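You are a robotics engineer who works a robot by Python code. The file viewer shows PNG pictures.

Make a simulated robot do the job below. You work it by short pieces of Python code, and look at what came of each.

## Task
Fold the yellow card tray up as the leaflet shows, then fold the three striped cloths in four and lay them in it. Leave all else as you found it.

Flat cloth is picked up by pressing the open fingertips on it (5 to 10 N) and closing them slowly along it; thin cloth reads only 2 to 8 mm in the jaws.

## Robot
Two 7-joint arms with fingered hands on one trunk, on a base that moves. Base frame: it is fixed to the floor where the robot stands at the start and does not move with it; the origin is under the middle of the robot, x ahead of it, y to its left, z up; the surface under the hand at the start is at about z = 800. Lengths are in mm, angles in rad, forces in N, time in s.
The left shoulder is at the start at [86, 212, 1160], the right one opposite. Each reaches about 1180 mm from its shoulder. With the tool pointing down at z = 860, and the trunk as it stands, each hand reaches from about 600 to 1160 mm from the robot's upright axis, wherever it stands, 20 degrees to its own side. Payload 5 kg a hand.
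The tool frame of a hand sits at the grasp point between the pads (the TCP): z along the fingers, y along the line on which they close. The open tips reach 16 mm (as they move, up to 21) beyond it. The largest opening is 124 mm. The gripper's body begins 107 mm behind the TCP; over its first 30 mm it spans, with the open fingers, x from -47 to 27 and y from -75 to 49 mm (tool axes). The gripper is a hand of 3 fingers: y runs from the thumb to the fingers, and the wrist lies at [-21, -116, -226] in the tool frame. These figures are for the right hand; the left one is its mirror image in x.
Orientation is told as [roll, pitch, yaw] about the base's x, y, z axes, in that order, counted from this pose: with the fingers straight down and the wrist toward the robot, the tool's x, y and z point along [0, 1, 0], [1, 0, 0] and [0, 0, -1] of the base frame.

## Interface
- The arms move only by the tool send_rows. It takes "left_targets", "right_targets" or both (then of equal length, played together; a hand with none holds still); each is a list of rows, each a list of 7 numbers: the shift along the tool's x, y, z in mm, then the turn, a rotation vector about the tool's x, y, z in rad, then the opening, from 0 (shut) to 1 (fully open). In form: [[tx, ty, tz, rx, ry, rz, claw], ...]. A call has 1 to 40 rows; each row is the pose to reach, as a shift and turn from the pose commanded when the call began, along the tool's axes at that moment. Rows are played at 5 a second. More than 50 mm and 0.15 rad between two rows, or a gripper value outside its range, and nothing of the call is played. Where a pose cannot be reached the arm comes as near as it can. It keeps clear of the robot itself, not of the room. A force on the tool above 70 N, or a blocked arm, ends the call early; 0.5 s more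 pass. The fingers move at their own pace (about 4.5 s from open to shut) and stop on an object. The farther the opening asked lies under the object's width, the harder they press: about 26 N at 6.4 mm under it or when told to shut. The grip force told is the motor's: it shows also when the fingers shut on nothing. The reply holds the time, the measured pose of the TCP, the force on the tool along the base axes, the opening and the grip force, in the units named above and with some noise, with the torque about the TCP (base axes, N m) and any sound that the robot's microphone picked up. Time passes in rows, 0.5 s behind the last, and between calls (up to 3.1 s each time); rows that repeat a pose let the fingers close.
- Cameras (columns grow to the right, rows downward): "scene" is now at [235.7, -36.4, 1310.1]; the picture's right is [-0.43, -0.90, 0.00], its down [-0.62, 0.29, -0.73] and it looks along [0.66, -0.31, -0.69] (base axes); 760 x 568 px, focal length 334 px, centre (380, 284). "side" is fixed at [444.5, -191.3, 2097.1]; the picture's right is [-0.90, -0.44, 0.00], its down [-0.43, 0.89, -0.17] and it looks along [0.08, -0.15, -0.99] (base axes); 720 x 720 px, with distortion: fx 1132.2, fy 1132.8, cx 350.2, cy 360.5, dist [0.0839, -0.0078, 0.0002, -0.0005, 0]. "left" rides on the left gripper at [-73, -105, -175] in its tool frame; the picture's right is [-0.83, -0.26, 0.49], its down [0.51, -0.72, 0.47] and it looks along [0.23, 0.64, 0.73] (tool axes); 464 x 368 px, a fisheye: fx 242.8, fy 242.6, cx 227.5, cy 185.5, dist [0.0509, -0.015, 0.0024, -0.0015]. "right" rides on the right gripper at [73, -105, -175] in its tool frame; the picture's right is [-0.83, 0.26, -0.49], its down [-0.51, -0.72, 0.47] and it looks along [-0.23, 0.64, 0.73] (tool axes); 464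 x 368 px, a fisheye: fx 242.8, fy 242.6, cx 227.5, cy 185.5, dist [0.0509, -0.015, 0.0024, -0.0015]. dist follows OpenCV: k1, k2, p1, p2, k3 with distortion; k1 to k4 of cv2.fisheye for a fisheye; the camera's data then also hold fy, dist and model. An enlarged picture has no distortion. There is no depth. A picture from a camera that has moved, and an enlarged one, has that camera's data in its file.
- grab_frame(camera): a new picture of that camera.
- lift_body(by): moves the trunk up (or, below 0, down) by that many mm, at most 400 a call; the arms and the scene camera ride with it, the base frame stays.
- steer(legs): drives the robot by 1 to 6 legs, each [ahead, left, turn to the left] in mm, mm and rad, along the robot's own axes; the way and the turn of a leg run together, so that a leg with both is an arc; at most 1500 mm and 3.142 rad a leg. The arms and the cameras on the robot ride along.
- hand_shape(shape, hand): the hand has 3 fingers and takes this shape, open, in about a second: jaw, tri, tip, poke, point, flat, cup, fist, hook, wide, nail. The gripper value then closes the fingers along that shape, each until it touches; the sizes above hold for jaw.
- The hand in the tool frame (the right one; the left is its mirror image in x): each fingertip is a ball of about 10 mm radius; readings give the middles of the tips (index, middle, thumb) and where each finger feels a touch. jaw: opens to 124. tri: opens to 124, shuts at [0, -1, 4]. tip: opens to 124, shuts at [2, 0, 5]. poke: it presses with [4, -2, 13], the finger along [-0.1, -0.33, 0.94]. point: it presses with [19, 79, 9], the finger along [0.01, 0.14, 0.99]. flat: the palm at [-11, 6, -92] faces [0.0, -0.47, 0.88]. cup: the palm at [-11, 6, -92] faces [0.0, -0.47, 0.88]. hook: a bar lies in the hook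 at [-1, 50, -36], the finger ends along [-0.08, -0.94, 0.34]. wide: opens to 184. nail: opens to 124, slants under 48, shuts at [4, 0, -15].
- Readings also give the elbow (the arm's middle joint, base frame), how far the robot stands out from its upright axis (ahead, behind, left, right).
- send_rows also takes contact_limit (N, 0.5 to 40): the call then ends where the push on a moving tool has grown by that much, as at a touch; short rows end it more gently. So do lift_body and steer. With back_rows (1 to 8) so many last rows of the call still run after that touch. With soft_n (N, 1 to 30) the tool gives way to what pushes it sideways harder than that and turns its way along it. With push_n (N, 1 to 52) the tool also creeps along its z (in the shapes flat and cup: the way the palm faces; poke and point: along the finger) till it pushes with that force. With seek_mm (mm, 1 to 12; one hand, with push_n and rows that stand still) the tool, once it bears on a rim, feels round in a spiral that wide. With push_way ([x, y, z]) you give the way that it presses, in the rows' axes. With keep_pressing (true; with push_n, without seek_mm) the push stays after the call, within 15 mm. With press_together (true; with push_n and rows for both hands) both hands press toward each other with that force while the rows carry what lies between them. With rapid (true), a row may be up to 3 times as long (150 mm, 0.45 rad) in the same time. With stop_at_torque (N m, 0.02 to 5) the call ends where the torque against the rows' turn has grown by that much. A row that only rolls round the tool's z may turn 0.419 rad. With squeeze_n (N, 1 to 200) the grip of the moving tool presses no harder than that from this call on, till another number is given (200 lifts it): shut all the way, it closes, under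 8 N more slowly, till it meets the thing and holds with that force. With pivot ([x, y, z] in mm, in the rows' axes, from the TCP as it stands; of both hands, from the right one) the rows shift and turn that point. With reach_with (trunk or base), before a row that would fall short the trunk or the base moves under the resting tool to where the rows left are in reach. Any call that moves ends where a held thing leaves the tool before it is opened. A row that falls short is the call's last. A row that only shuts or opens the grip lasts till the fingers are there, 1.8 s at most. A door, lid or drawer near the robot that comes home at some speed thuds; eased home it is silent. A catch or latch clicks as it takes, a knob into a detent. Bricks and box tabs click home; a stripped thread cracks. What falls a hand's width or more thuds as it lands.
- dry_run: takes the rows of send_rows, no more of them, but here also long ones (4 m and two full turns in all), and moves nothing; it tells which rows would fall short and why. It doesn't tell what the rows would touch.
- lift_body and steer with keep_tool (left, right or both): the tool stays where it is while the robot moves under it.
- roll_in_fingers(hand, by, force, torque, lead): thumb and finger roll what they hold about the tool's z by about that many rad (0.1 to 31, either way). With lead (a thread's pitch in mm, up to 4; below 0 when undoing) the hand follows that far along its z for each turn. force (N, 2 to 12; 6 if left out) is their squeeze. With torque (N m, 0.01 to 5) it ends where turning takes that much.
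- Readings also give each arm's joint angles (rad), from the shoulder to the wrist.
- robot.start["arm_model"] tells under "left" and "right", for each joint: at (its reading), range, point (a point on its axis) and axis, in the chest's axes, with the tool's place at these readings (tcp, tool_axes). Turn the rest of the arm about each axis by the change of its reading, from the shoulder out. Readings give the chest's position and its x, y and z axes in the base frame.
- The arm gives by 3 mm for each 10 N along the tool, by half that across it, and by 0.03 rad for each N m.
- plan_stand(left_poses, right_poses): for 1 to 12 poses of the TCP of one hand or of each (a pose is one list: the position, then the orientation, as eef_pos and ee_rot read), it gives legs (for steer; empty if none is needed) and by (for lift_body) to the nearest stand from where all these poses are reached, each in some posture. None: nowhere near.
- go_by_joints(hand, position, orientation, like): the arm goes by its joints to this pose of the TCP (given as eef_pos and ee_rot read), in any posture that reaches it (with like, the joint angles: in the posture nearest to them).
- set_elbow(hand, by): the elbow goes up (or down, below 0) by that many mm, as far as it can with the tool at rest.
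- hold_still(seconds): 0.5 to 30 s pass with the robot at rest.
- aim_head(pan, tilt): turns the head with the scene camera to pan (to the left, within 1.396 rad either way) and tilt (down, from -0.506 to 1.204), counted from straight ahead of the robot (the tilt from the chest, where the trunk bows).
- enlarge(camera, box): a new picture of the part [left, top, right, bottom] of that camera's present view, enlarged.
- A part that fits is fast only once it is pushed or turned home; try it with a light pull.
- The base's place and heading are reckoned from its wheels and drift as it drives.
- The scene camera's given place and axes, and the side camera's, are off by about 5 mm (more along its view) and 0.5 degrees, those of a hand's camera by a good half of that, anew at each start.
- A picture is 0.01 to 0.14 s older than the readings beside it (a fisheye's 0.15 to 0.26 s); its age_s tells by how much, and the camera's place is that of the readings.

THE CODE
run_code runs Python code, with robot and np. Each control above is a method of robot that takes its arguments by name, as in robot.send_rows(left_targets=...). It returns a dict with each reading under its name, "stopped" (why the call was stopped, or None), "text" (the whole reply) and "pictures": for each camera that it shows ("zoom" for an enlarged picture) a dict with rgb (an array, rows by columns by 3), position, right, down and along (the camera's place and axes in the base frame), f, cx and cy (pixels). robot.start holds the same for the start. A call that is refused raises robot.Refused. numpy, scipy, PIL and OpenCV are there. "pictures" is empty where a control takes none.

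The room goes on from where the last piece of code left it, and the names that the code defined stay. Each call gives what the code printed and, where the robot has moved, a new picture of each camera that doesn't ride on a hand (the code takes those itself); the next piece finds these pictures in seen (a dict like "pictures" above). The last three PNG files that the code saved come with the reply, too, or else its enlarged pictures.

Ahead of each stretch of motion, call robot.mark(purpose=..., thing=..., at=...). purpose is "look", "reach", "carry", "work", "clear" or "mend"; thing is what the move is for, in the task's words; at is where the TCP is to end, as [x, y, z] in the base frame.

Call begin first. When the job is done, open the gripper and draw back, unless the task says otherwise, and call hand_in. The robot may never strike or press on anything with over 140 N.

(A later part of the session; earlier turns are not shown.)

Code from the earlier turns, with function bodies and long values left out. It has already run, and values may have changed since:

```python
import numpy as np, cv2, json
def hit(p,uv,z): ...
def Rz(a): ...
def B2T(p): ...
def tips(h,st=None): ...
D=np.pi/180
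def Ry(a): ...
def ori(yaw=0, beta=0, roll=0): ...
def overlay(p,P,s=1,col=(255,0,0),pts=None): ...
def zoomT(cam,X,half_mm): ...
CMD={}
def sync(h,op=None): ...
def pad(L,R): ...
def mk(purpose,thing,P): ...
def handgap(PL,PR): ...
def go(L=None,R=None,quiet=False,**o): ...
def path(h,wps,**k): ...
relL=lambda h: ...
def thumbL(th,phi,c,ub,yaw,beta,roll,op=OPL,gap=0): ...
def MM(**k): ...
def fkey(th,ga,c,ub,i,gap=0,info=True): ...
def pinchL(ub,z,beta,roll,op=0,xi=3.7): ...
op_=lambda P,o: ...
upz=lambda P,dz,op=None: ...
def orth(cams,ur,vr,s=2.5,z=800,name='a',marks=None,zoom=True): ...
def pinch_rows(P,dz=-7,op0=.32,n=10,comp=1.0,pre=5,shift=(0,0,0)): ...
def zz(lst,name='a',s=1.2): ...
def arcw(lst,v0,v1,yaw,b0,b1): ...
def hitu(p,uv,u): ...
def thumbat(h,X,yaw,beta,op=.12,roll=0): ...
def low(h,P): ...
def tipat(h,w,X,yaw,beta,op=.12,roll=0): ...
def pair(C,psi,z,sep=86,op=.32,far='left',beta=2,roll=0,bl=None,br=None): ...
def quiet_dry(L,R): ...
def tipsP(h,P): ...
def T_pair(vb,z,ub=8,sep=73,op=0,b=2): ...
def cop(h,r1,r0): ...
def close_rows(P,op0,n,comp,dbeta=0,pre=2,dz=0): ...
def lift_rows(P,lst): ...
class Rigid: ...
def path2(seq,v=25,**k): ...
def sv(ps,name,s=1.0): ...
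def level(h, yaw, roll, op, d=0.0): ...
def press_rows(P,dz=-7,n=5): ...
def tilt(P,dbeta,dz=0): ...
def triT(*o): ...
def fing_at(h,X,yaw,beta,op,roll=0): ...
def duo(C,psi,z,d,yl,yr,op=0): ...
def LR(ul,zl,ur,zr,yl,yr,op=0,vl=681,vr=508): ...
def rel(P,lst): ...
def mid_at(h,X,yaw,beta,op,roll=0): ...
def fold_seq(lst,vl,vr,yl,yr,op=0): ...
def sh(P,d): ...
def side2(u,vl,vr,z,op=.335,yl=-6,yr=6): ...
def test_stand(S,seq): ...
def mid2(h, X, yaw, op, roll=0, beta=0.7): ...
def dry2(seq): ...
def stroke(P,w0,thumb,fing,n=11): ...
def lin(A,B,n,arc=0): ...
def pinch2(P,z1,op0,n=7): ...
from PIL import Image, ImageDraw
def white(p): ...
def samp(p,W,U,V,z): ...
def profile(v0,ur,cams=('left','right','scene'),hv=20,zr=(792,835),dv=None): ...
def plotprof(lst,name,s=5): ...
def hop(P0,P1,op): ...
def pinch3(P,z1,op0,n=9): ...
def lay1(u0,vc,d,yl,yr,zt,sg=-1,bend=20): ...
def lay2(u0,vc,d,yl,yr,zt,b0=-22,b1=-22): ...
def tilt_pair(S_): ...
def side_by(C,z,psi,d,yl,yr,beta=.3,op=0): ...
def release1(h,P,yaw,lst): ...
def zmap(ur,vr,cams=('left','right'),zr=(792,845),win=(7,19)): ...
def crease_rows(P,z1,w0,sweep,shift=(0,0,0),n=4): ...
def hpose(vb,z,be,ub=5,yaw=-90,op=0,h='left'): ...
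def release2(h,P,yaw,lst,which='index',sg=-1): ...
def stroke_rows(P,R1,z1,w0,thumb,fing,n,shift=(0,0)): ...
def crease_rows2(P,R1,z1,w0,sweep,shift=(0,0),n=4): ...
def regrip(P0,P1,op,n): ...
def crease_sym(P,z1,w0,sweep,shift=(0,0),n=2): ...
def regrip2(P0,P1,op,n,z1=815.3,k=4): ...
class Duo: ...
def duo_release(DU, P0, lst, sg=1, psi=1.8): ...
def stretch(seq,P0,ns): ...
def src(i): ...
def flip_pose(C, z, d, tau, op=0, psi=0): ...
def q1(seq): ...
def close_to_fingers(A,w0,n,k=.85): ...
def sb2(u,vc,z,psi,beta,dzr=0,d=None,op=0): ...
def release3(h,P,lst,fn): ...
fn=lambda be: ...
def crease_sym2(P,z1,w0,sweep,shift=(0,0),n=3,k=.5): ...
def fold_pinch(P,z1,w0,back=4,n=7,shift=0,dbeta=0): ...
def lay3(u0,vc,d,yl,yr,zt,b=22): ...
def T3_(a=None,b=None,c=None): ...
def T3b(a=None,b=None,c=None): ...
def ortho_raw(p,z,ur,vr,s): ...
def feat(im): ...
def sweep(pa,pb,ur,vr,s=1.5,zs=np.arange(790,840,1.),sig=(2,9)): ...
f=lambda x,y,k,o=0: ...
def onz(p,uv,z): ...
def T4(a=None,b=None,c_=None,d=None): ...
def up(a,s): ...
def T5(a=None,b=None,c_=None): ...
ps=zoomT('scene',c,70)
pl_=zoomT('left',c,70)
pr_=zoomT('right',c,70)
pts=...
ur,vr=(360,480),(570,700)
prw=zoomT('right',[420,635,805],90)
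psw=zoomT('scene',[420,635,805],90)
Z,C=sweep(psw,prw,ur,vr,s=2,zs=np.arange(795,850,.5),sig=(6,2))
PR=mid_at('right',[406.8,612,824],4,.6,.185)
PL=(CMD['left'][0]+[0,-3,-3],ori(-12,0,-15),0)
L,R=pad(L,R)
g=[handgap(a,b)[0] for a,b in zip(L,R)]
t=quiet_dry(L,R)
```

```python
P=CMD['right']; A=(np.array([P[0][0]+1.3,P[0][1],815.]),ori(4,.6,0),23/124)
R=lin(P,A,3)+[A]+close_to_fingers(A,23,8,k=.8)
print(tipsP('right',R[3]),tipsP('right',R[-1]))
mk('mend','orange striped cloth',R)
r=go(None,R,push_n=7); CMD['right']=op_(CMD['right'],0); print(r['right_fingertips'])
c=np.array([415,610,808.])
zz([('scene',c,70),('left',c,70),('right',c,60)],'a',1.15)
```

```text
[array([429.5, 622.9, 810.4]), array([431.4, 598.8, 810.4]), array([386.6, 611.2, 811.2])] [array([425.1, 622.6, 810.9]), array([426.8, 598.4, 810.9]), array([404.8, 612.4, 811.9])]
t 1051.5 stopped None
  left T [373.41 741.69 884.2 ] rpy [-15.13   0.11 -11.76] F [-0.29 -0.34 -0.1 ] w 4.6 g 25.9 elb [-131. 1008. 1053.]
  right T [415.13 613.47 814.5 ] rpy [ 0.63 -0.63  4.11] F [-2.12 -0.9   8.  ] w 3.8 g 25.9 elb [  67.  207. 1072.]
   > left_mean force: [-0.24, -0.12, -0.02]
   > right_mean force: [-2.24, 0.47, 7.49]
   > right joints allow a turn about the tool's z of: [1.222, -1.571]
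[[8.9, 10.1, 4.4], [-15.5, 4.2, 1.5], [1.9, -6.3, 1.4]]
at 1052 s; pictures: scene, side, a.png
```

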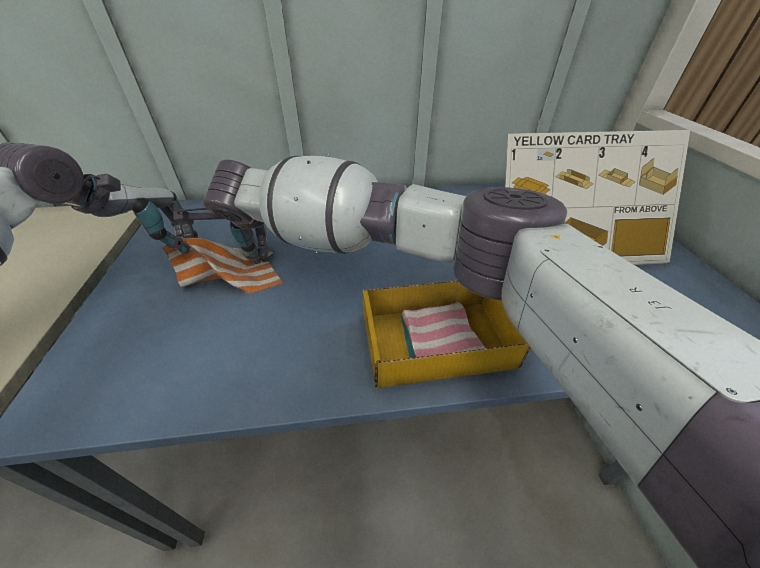

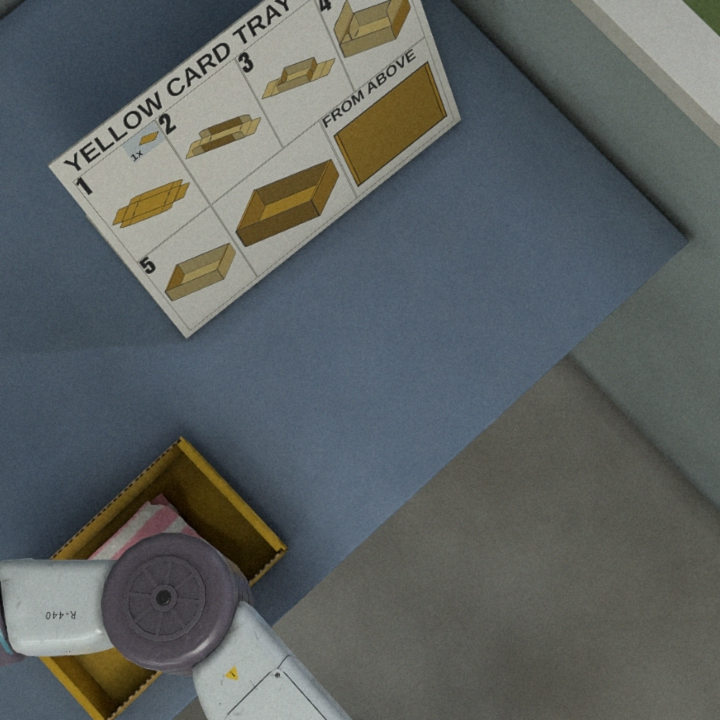

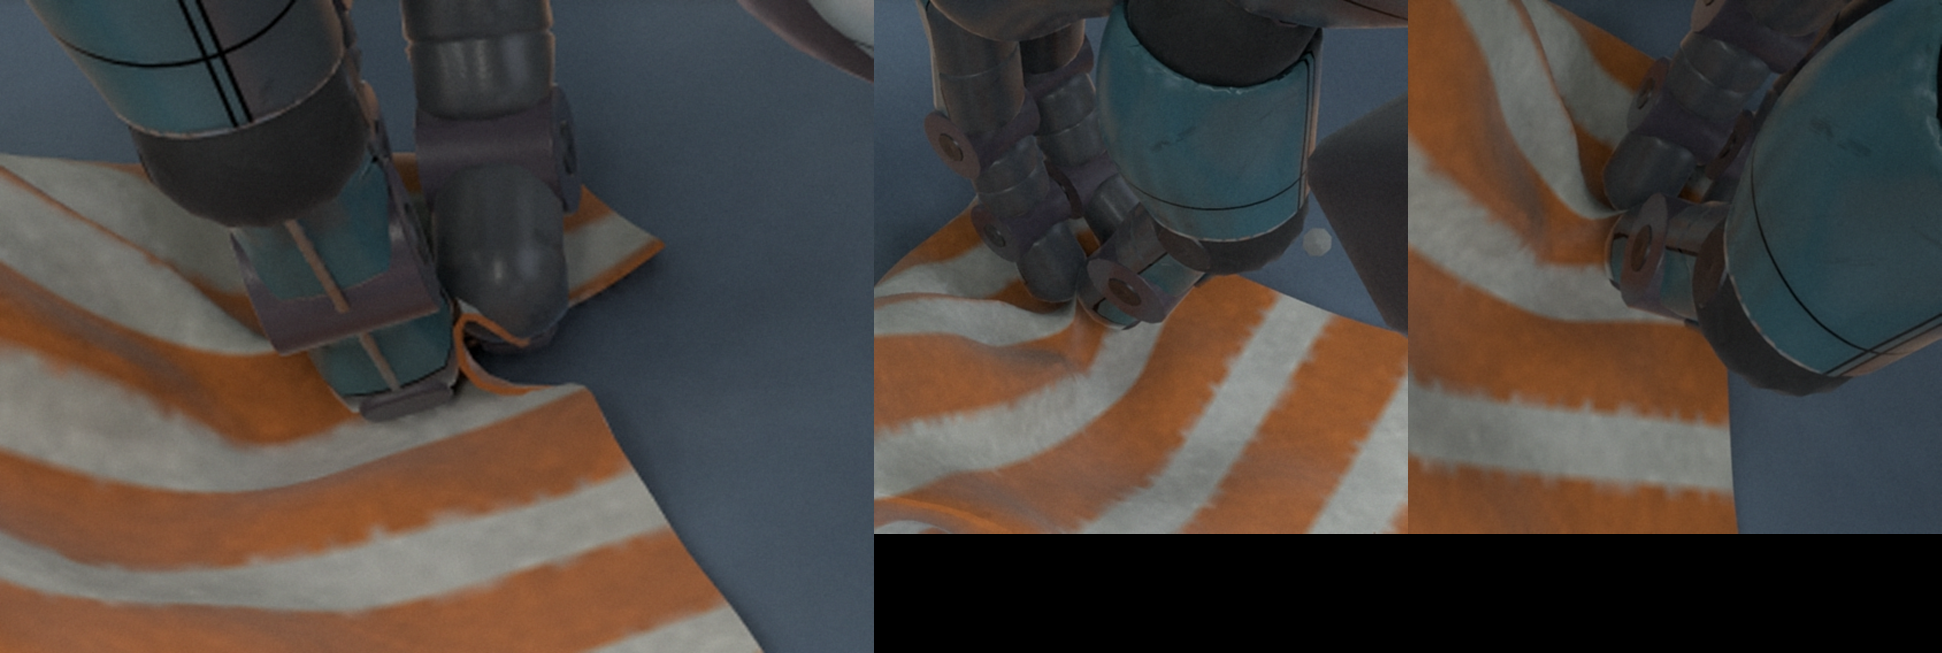

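```python
def sb3(u,vc,z,beta=.3,d=180,yy=5,rr=4,psi=0,dzr=0,op=0):
    n=np.array([-np.sin(psi*D),np.cos(psi*D),0]); C=np.array([u,vc,z],float); Q=Rz(psi*D)@Ry(-(beta-.3)*D)
    return (C+n*d/2+[0,0,dzr/2],Q@ori(-yy,.3,-rr),op),(C-n*d/2-[0,0,dzr/2],Q@ori(yy,.3,rr),op)
PL,PR=CMD['left'],CMD['right']
R=[upz(PR,6),upz(PR,14)]; L=[PL,upz(PL,3)]
seq=[((np.array([374,743,900.]),ori(-12,0,-15),0),(np.array([410,604,850.]),ori(4,.5,3),0)),
     ((np.array([376,740,930.]),ori(-9,0,-10),0),(np.array([398,577,905.]),ori(5,.4,4),0)),
     sb3(380,600,962,d=178,dzr=8)]
L2=path('left',[s[0] for s in seq],n=14,start=L[-1]); R2=path('right',[s[1] for s in seq],n=14,start=R[-1]); L+=L2; R+=R2
g=[handgap(a,b)[0] for a,b in zip(L,R)]; dd=[np.linalg.norm(a[0]-b[0]) for a,b in zip(L,R)]; t=quiet_dry(L,R); print(len(L),len(R),np.round(g),np.round(dd),t)
if t.startswith('every') and min(g)>10 and max(dd)<181:
    mk('mend','orange striped cloth',R)
    r=go(L,R)
    c=np.array([380,605,905.])
    ps=zoomT('scene',c,170); pl_=zoomT('left',c,140); pr_=zoomT('right',c,140)
    Image.fromarray(np.hstack([np.pad(im,((0,653-im.shape[0]),(0,0),(0,0))) for im in (overlay(p,{},1.15) for p in (ps,pl_,pr_))])).save('a.png')
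```

```text
16 16 [43. 39. 41. 45. 48. 45. 41. 38. 36. 35. 33. 30. 28. 25. 24. 23.] [148. 146. 148. 151. 154. 156. 159. 162. 165. 168. 171. 173. 174. 176. 177. 178.] every row is in reach
t 1055.1 stopped None
  left T [379.09 688.44 965.6 ] rpy [-4.13 -0.11 -4.77] F [-0.28 -0.12 -0.2 ] w 4.6 g 26.3 elb [ -89.  983. 1094.]
  right T [380.16 510.78 953.7 ] rpy [ 3.72 -0.4   4.91] F [-0.56  0.3  -0.7 ] w 1.2 g 25.8 elb [  57.   78. 1133.]
   > left joints allow a turn about the tool's z of: [2.443, -2.793]
   > right joints allow a turn about the tool's z of: [2.094, -2.269]
at 1056 s; pictures: scene, side, a.png
```

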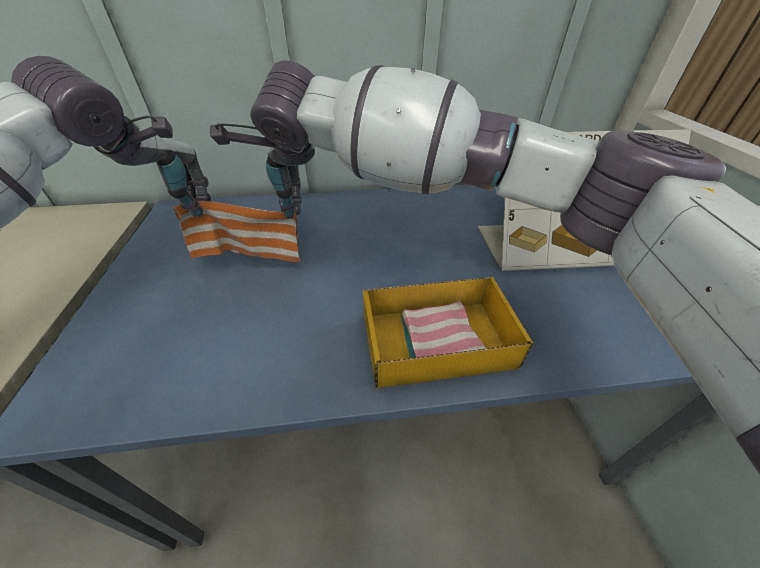

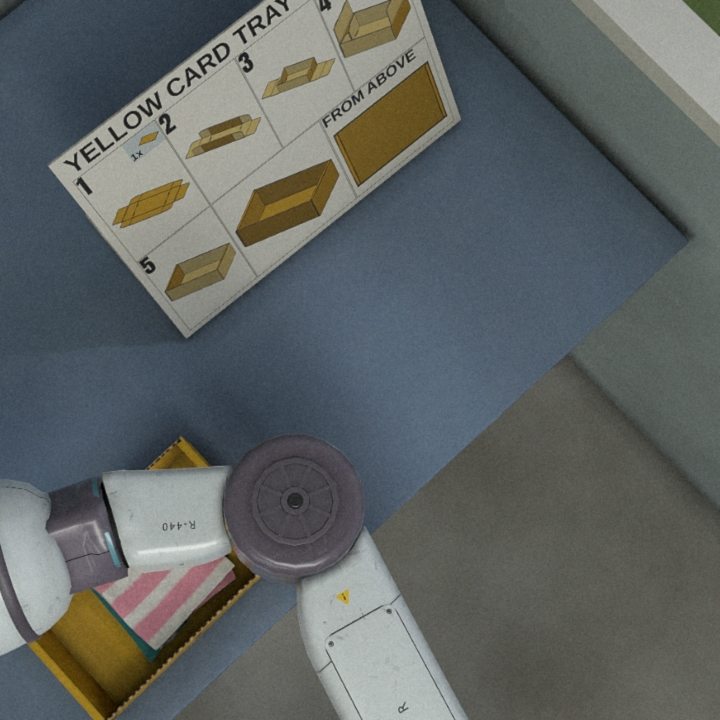

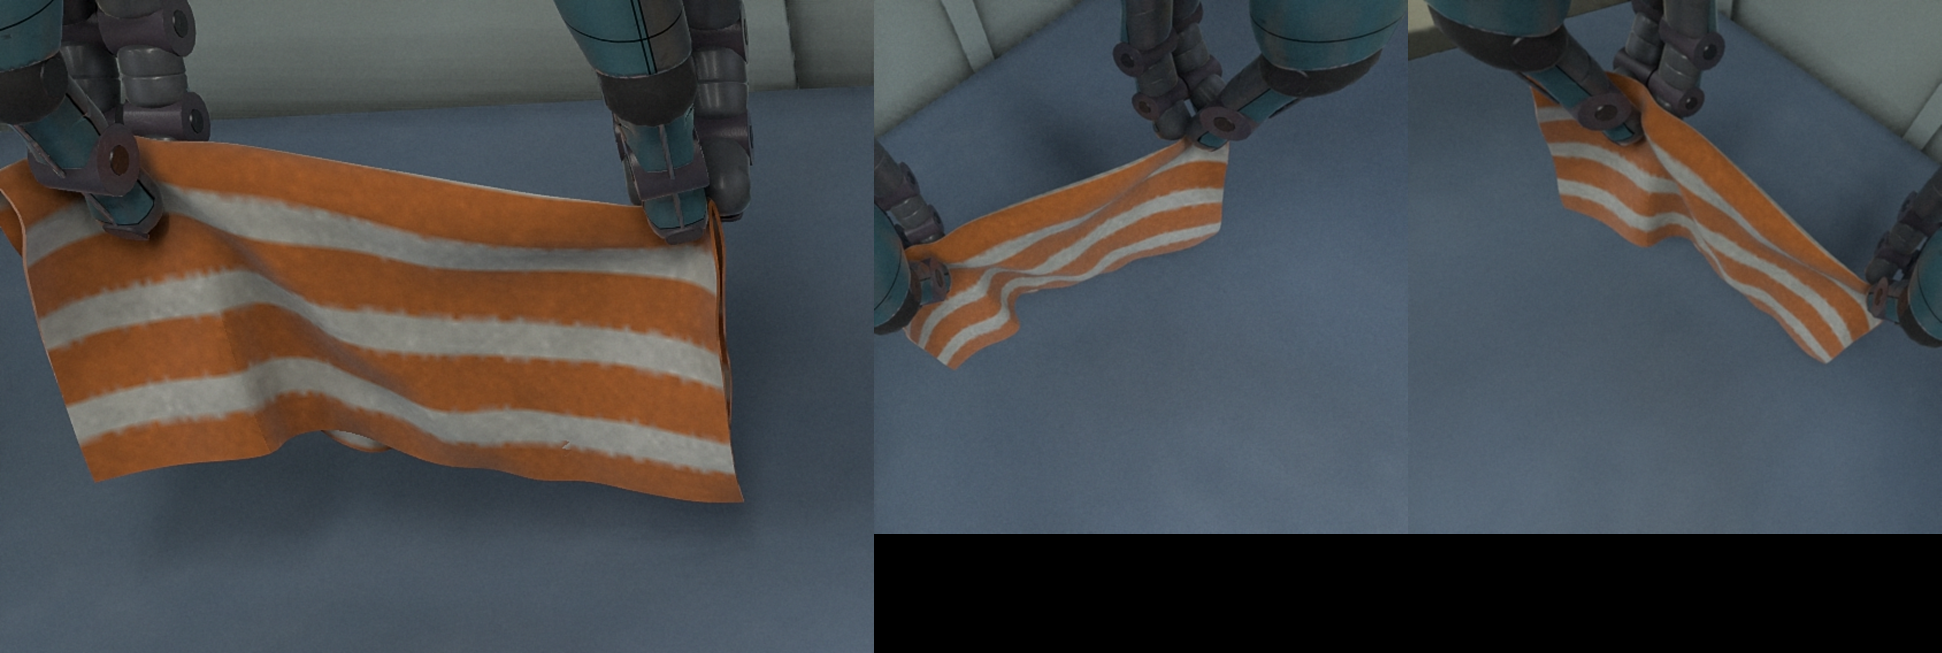

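```python
print('near left',T4((96,482),(953,369),(1561,206)))
print('near right',T4((743,501),(1220,231),(1828,363)))
print('wave',T4((268,453),(1018,330),(1645,247)))
zz([('scene',[380,505,900],70),('scene',[380,730,915],80)],'a',1.25)
zz([('left',[380,510,900],80),('right',[380,700,915],80)],'b',2)
```

```text
near left (array([353.4, 730. , 866.7]), [1.6, 0.9, 0.7])
near right (array([356.1, 503.7, 837.6]), [3.4, 2.7, 3.1])
wave (array([354.8, 669.1, 872.4]), [1.3, 2.2, 1.0])
at 1056 s; pictures: a.png, b.png
```

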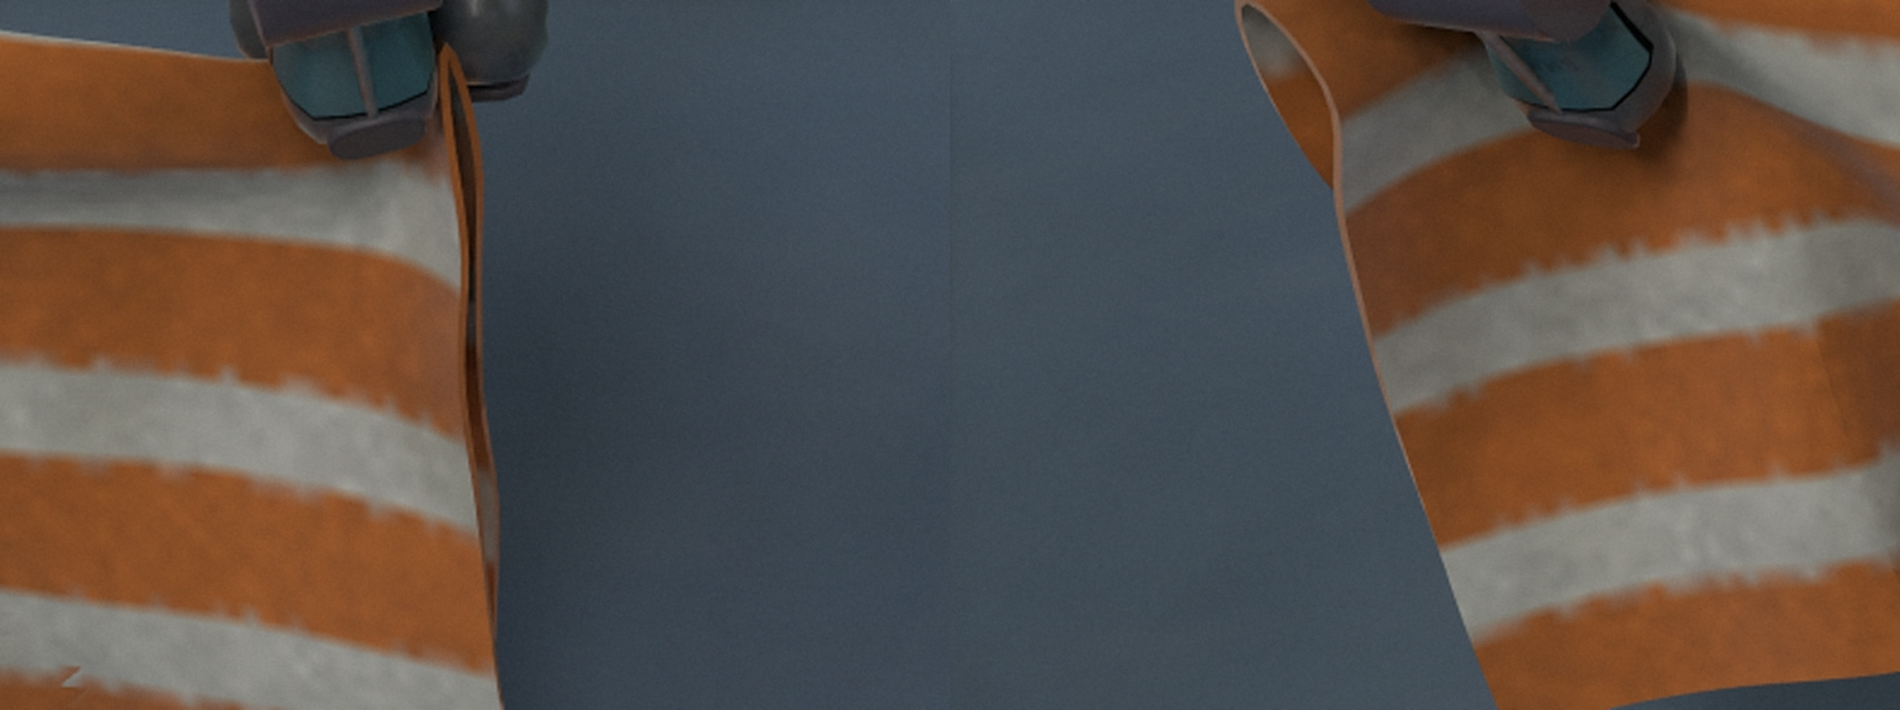

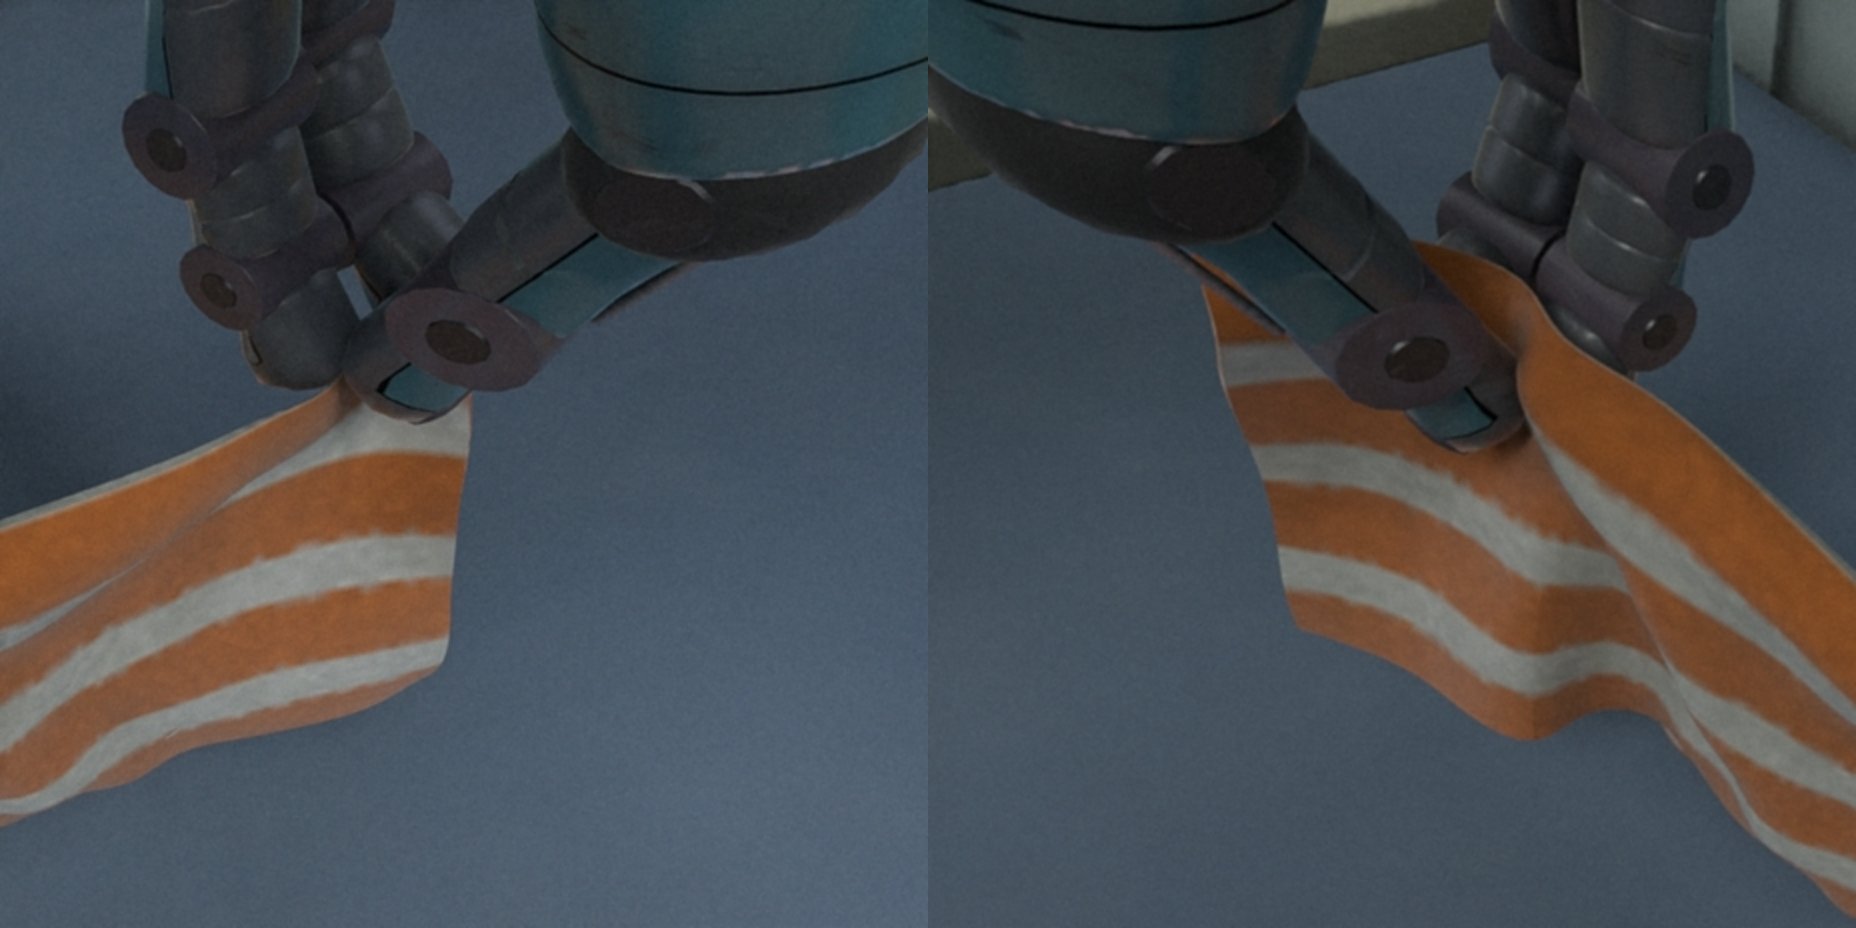

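```python
sync('left',0); sync('right',0)
def sb4(u,vc,z,beta,d,psi=0,dzr=0,yl=-7,yr=7,rl=2,rr=9,op=0):
    n=np.array([-np.sin(psi*D),np.cos(psi*D),0]); C=np.array([u,vc,z],float); Q=Ry(-(beta-.3)*D)
    return (C+n*d/2+[0,0,dzr/2],Q@ori(yl,.3,rl),op),(C-n*d/2-[0,0,dzr/2],Q@ori(yr,.3,rr),op)
u0,vc=322,590
seq=[sb4(345,595,948,-10,179,0,-5),sb4(u0,vc,928,-20,180,0,-16),sb4(u0+14,vc,902,-22,180,0,-18),sb4(u0+52,vc,866,-22,179.5,1.5,-13),sb4(u0+90,vc,834,-22,179,4,-5),sb4(u0+113,vc,823,-22,179,5.5,0)]
print([handgap(*s)[0] for s in seq],q1(seq))
for s in seq[-1:]: print(tipsP('left',s[0]),tipsP('right',s[1]))
PL2,PR2=pair((405,610),0,827,sep=73,op=.215,roll=1.8,beta=.6)
print(q1(seq+[sb4(420,600,870,0,200,op=.3),((np.array([440,660,878.]),ori(-56,.6,-1),.25),(np.array([370,535,880.]),ori(62,.6,-1),.25)),(PL2,PR2)]))
```

```text
[np.float64(32.0), np.float64(35.1), np.float64(35.4), np.float64(34.7), np.float64(34.0), np.float64(34.2)] every row is in reach
[array([433. , 669.4, 815.5]), array([436. , 693.4, 815.2]), array([415.2, 680.5, 824.3])] [array([450.7, 511.3, 817.1]), array([452. , 487.6, 812.5]), array([432.3, 500. , 824.4])]
every row is in reach
at 1056 s; pictures: scene, side
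```

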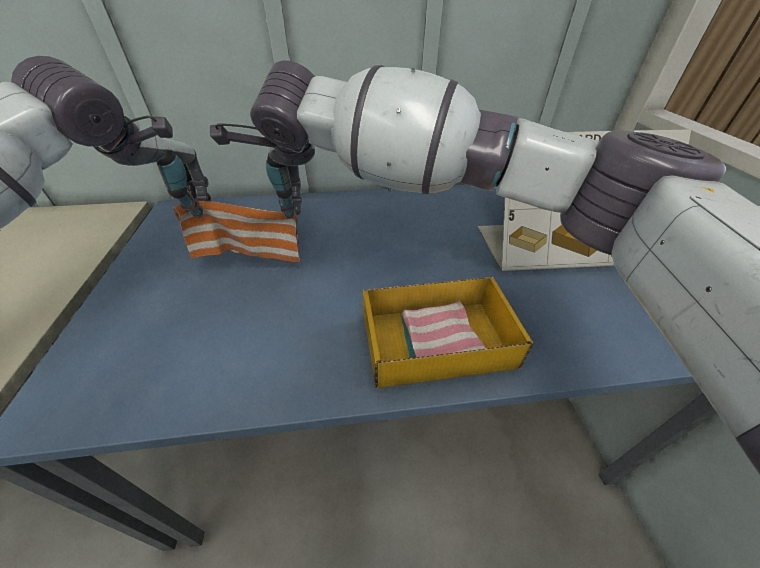

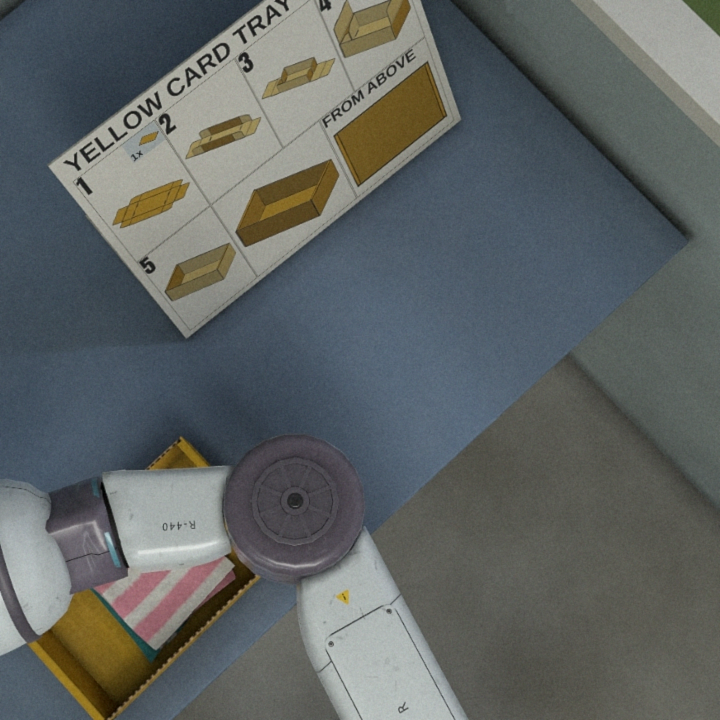

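```python
K=dict(yl=-6,yr=6,rl=3,rr=6)
seq=[sb4(345,595,948,-10,179,0,-5,**K),sb4(u0,vc,926,-20,180,0,-16,**K)]
L,R=path2(seq,v=13); g=min(handgap(a,b)[0] for a,b in zip(L,R)); t=quiet_dry(L,R); print(len(L),g,t)
if t.startswith('every') and g>10:
    mk('work','orange striped cloth',R)
    r=go(L,R)
    c=np.array([305,605,865.])
    ps=zoomT('scene',c,170); pl_=zoomT('left',c,140); pr_=zoomT('right',c,140)
    Image.fromarray(np.hstack([np.pad(im,((0,653-im.shape[0]),(0,0),(0,0))) for im in (overlay(p,{},1.15) for p in (ps,pl_,pr_))])).save('a.png')
```

```text
8 13.2 every row is in reach
t 1057.7 stopped None
  left T [321.91 680.76 918.  ] rpy [ 0.69 19.88 -6.38] F [-0.42 -0.29  0.2 ] w 4.6 g 25.8 elb [ -62.  958. 1094.]
  right T [321.76 501.38 933.6 ] rpy [ 8.02 19.88  6.34] F [-0.12  1.04 -0.9 ] w 0.0 g 25.9 elb [  55.   77. 1119.]
   > left joints allow a turn about the tool's z of: [1.92, -1.745]
   > right joints allow a turn about the tool's z of: [1.745, -2.269]
at 1058 s; pictures: scene, side, a.png
```

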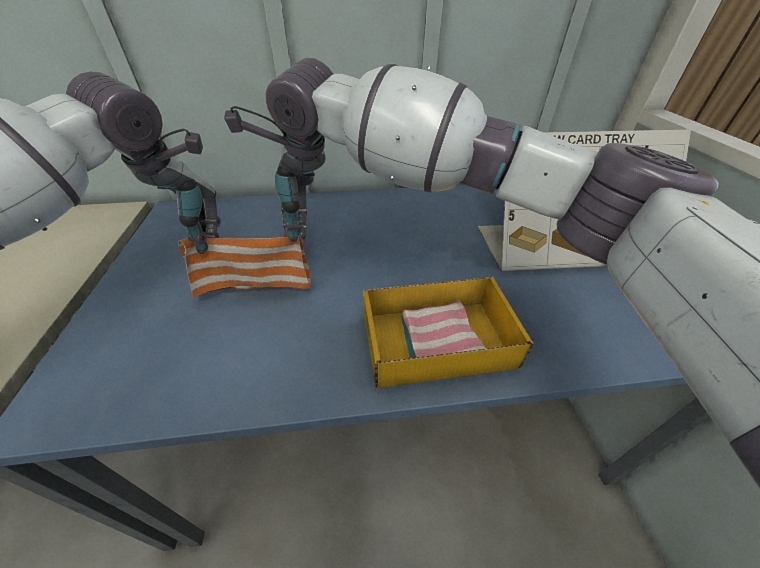

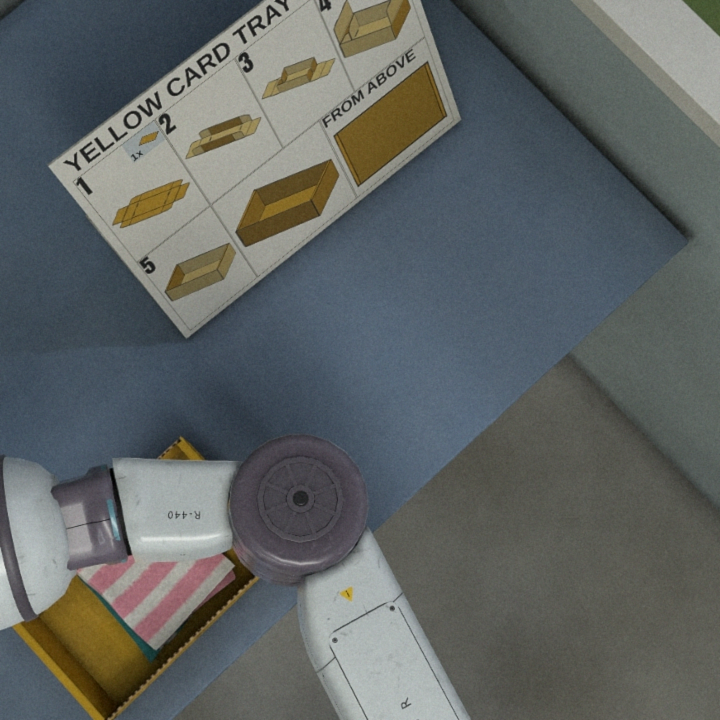

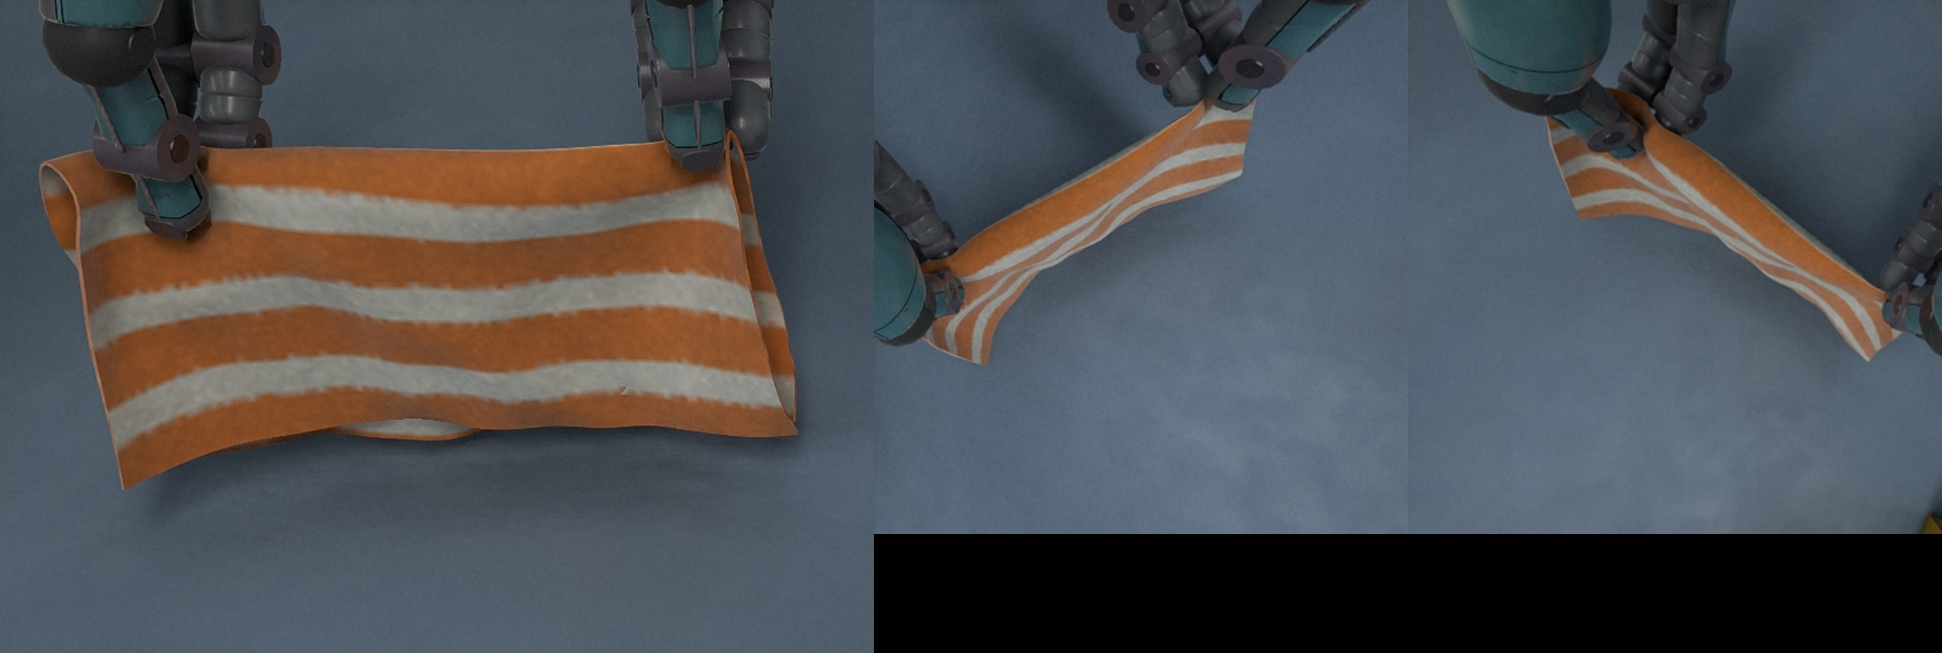

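```python
seq=[sb4(u0+8,vc,906,-22,178,0,-17,**K),sb4(u0+32,vc,894,-22,178,0,-17,**K),sb4(u0+64,vc,866,-22,177.5,1.5,-13,**K),sb4(u0+100,vc,834,-22,177,4,-5,**K),sb4(u0+121,vc,823,-22,177,5.5,0,**K)]
L,R=path2(seq,v=12); g=min(handgap(a,b)[0] for a,b in zip(L,R)); t=quiet_dry(L,R); print(len(L),g,t)
if t.startswith('every') and g>8:
    mk('work','orange striped cloth',R)
    r=go(L,R)
    zz([('scene',[400,610,810],170),('left',[400,610,810],140),('right',[400,600,810],140)],'a',1.15)
    orth(['scene','left','right'],(290,500),(460,760),s=2.0,z=802,name='b')
```

```text
15 14.8 every row is in reach
t 1061.9 stopped None
  left T [435.19 677.5  823.5 ] rpy [ 0.74 21.72 -6.49] F [-0.37 -0.16  0.3 ] w 4.6 g 26.0 elb [   3.  865. 1067.]
  right T [450.86 501.83 823.  ] rpy [ 8.48 21.89  6.52] F [-0.24  0.55 -1.3 ] w 0.0 g 25.2 elb [  67.  192. 1079.]
   > left joints allow a turn about the tool's z of: [1.047, -0.873]
   > right joints allow a turn about the tool's z of: [0.873, -0.873]
at 1062 s; pictures: scene, side, a.png, b.png
```

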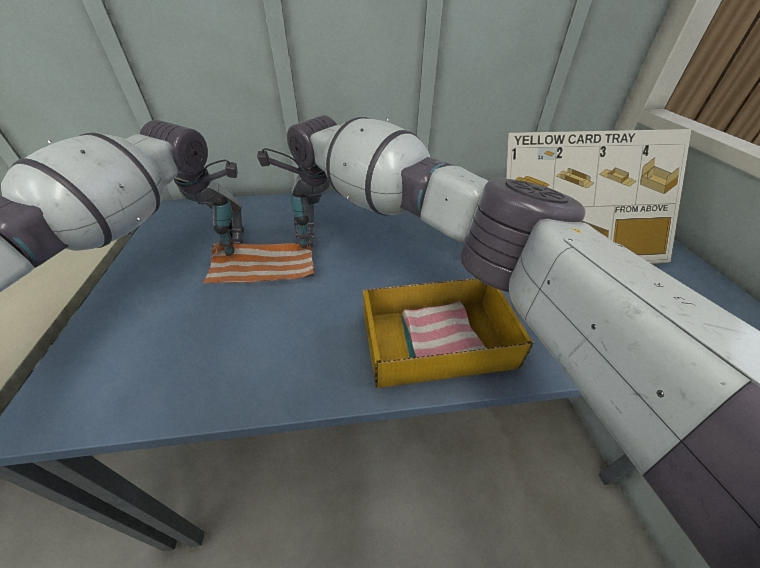

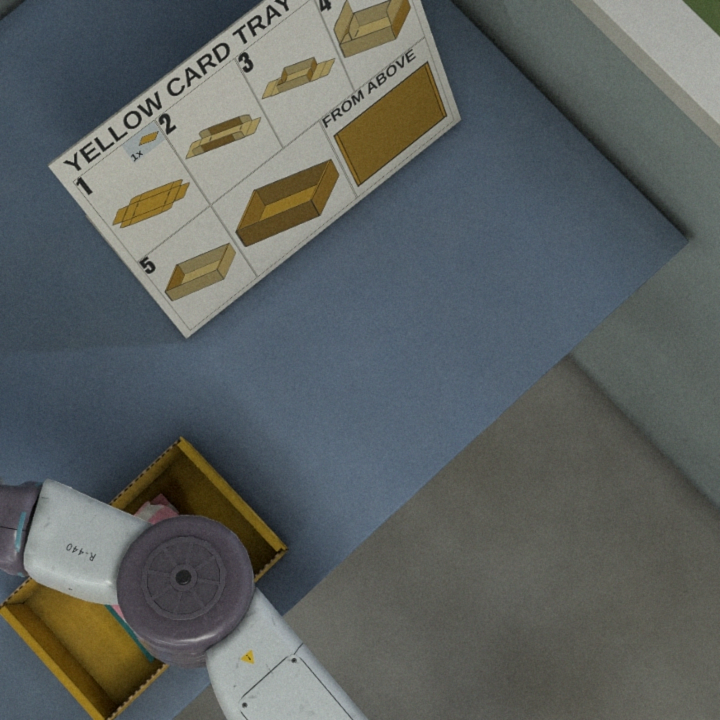

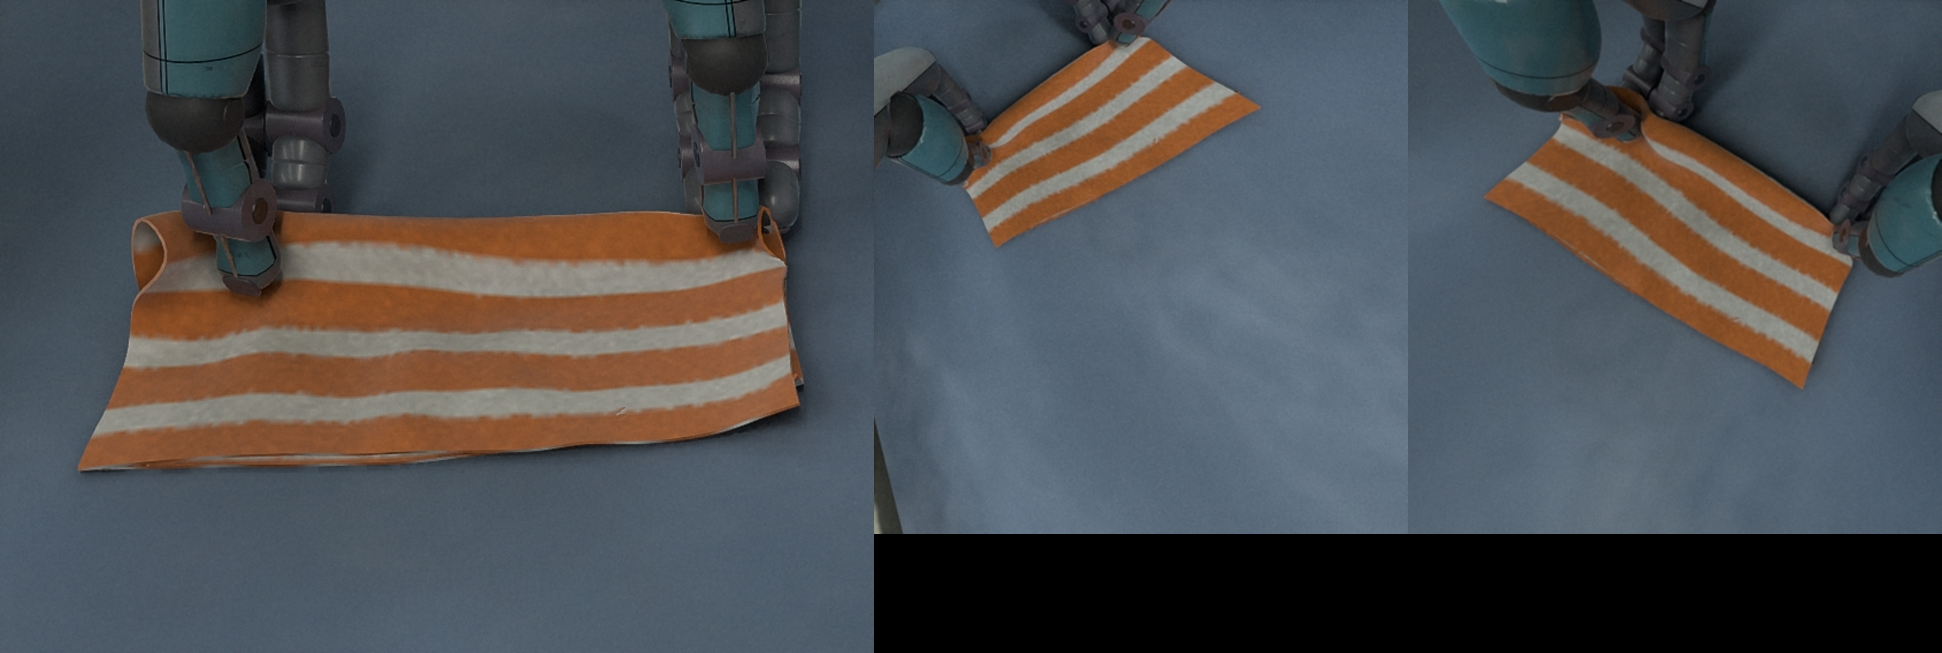

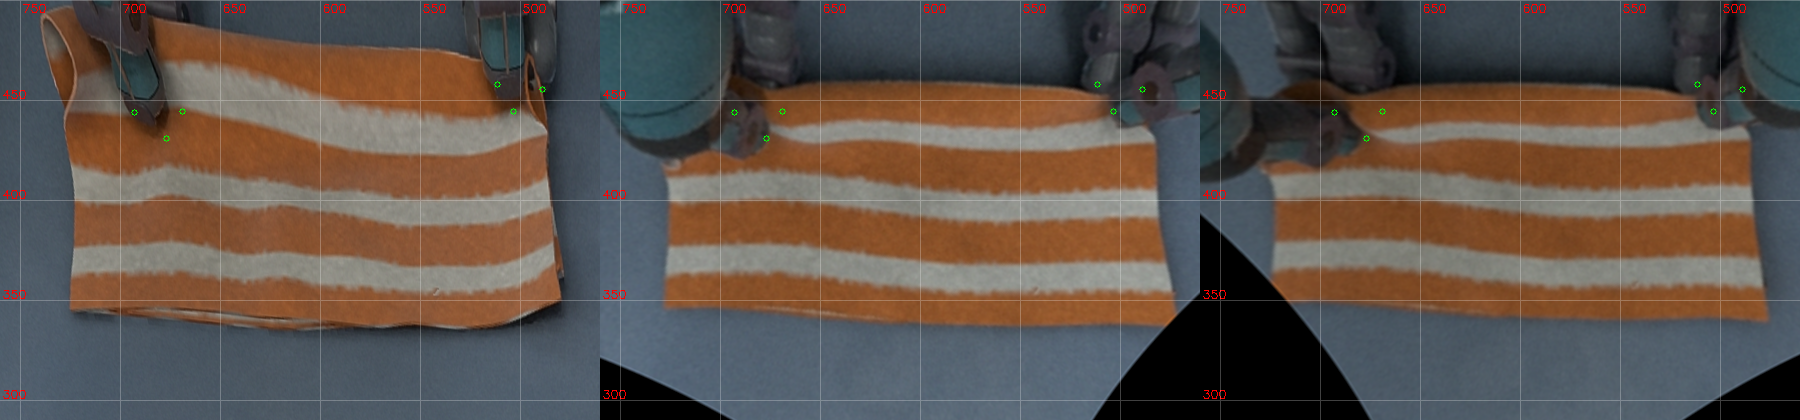

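```python
zz([('scene',[355,495,803],45),('scene',[350,705,803],45)],'a',1.25)
zz([('right',[355,490,803],50),('left',[355,490,803],50)],'b',2)
```

```text
at 1062 s; pictures: a.png, b.png
```

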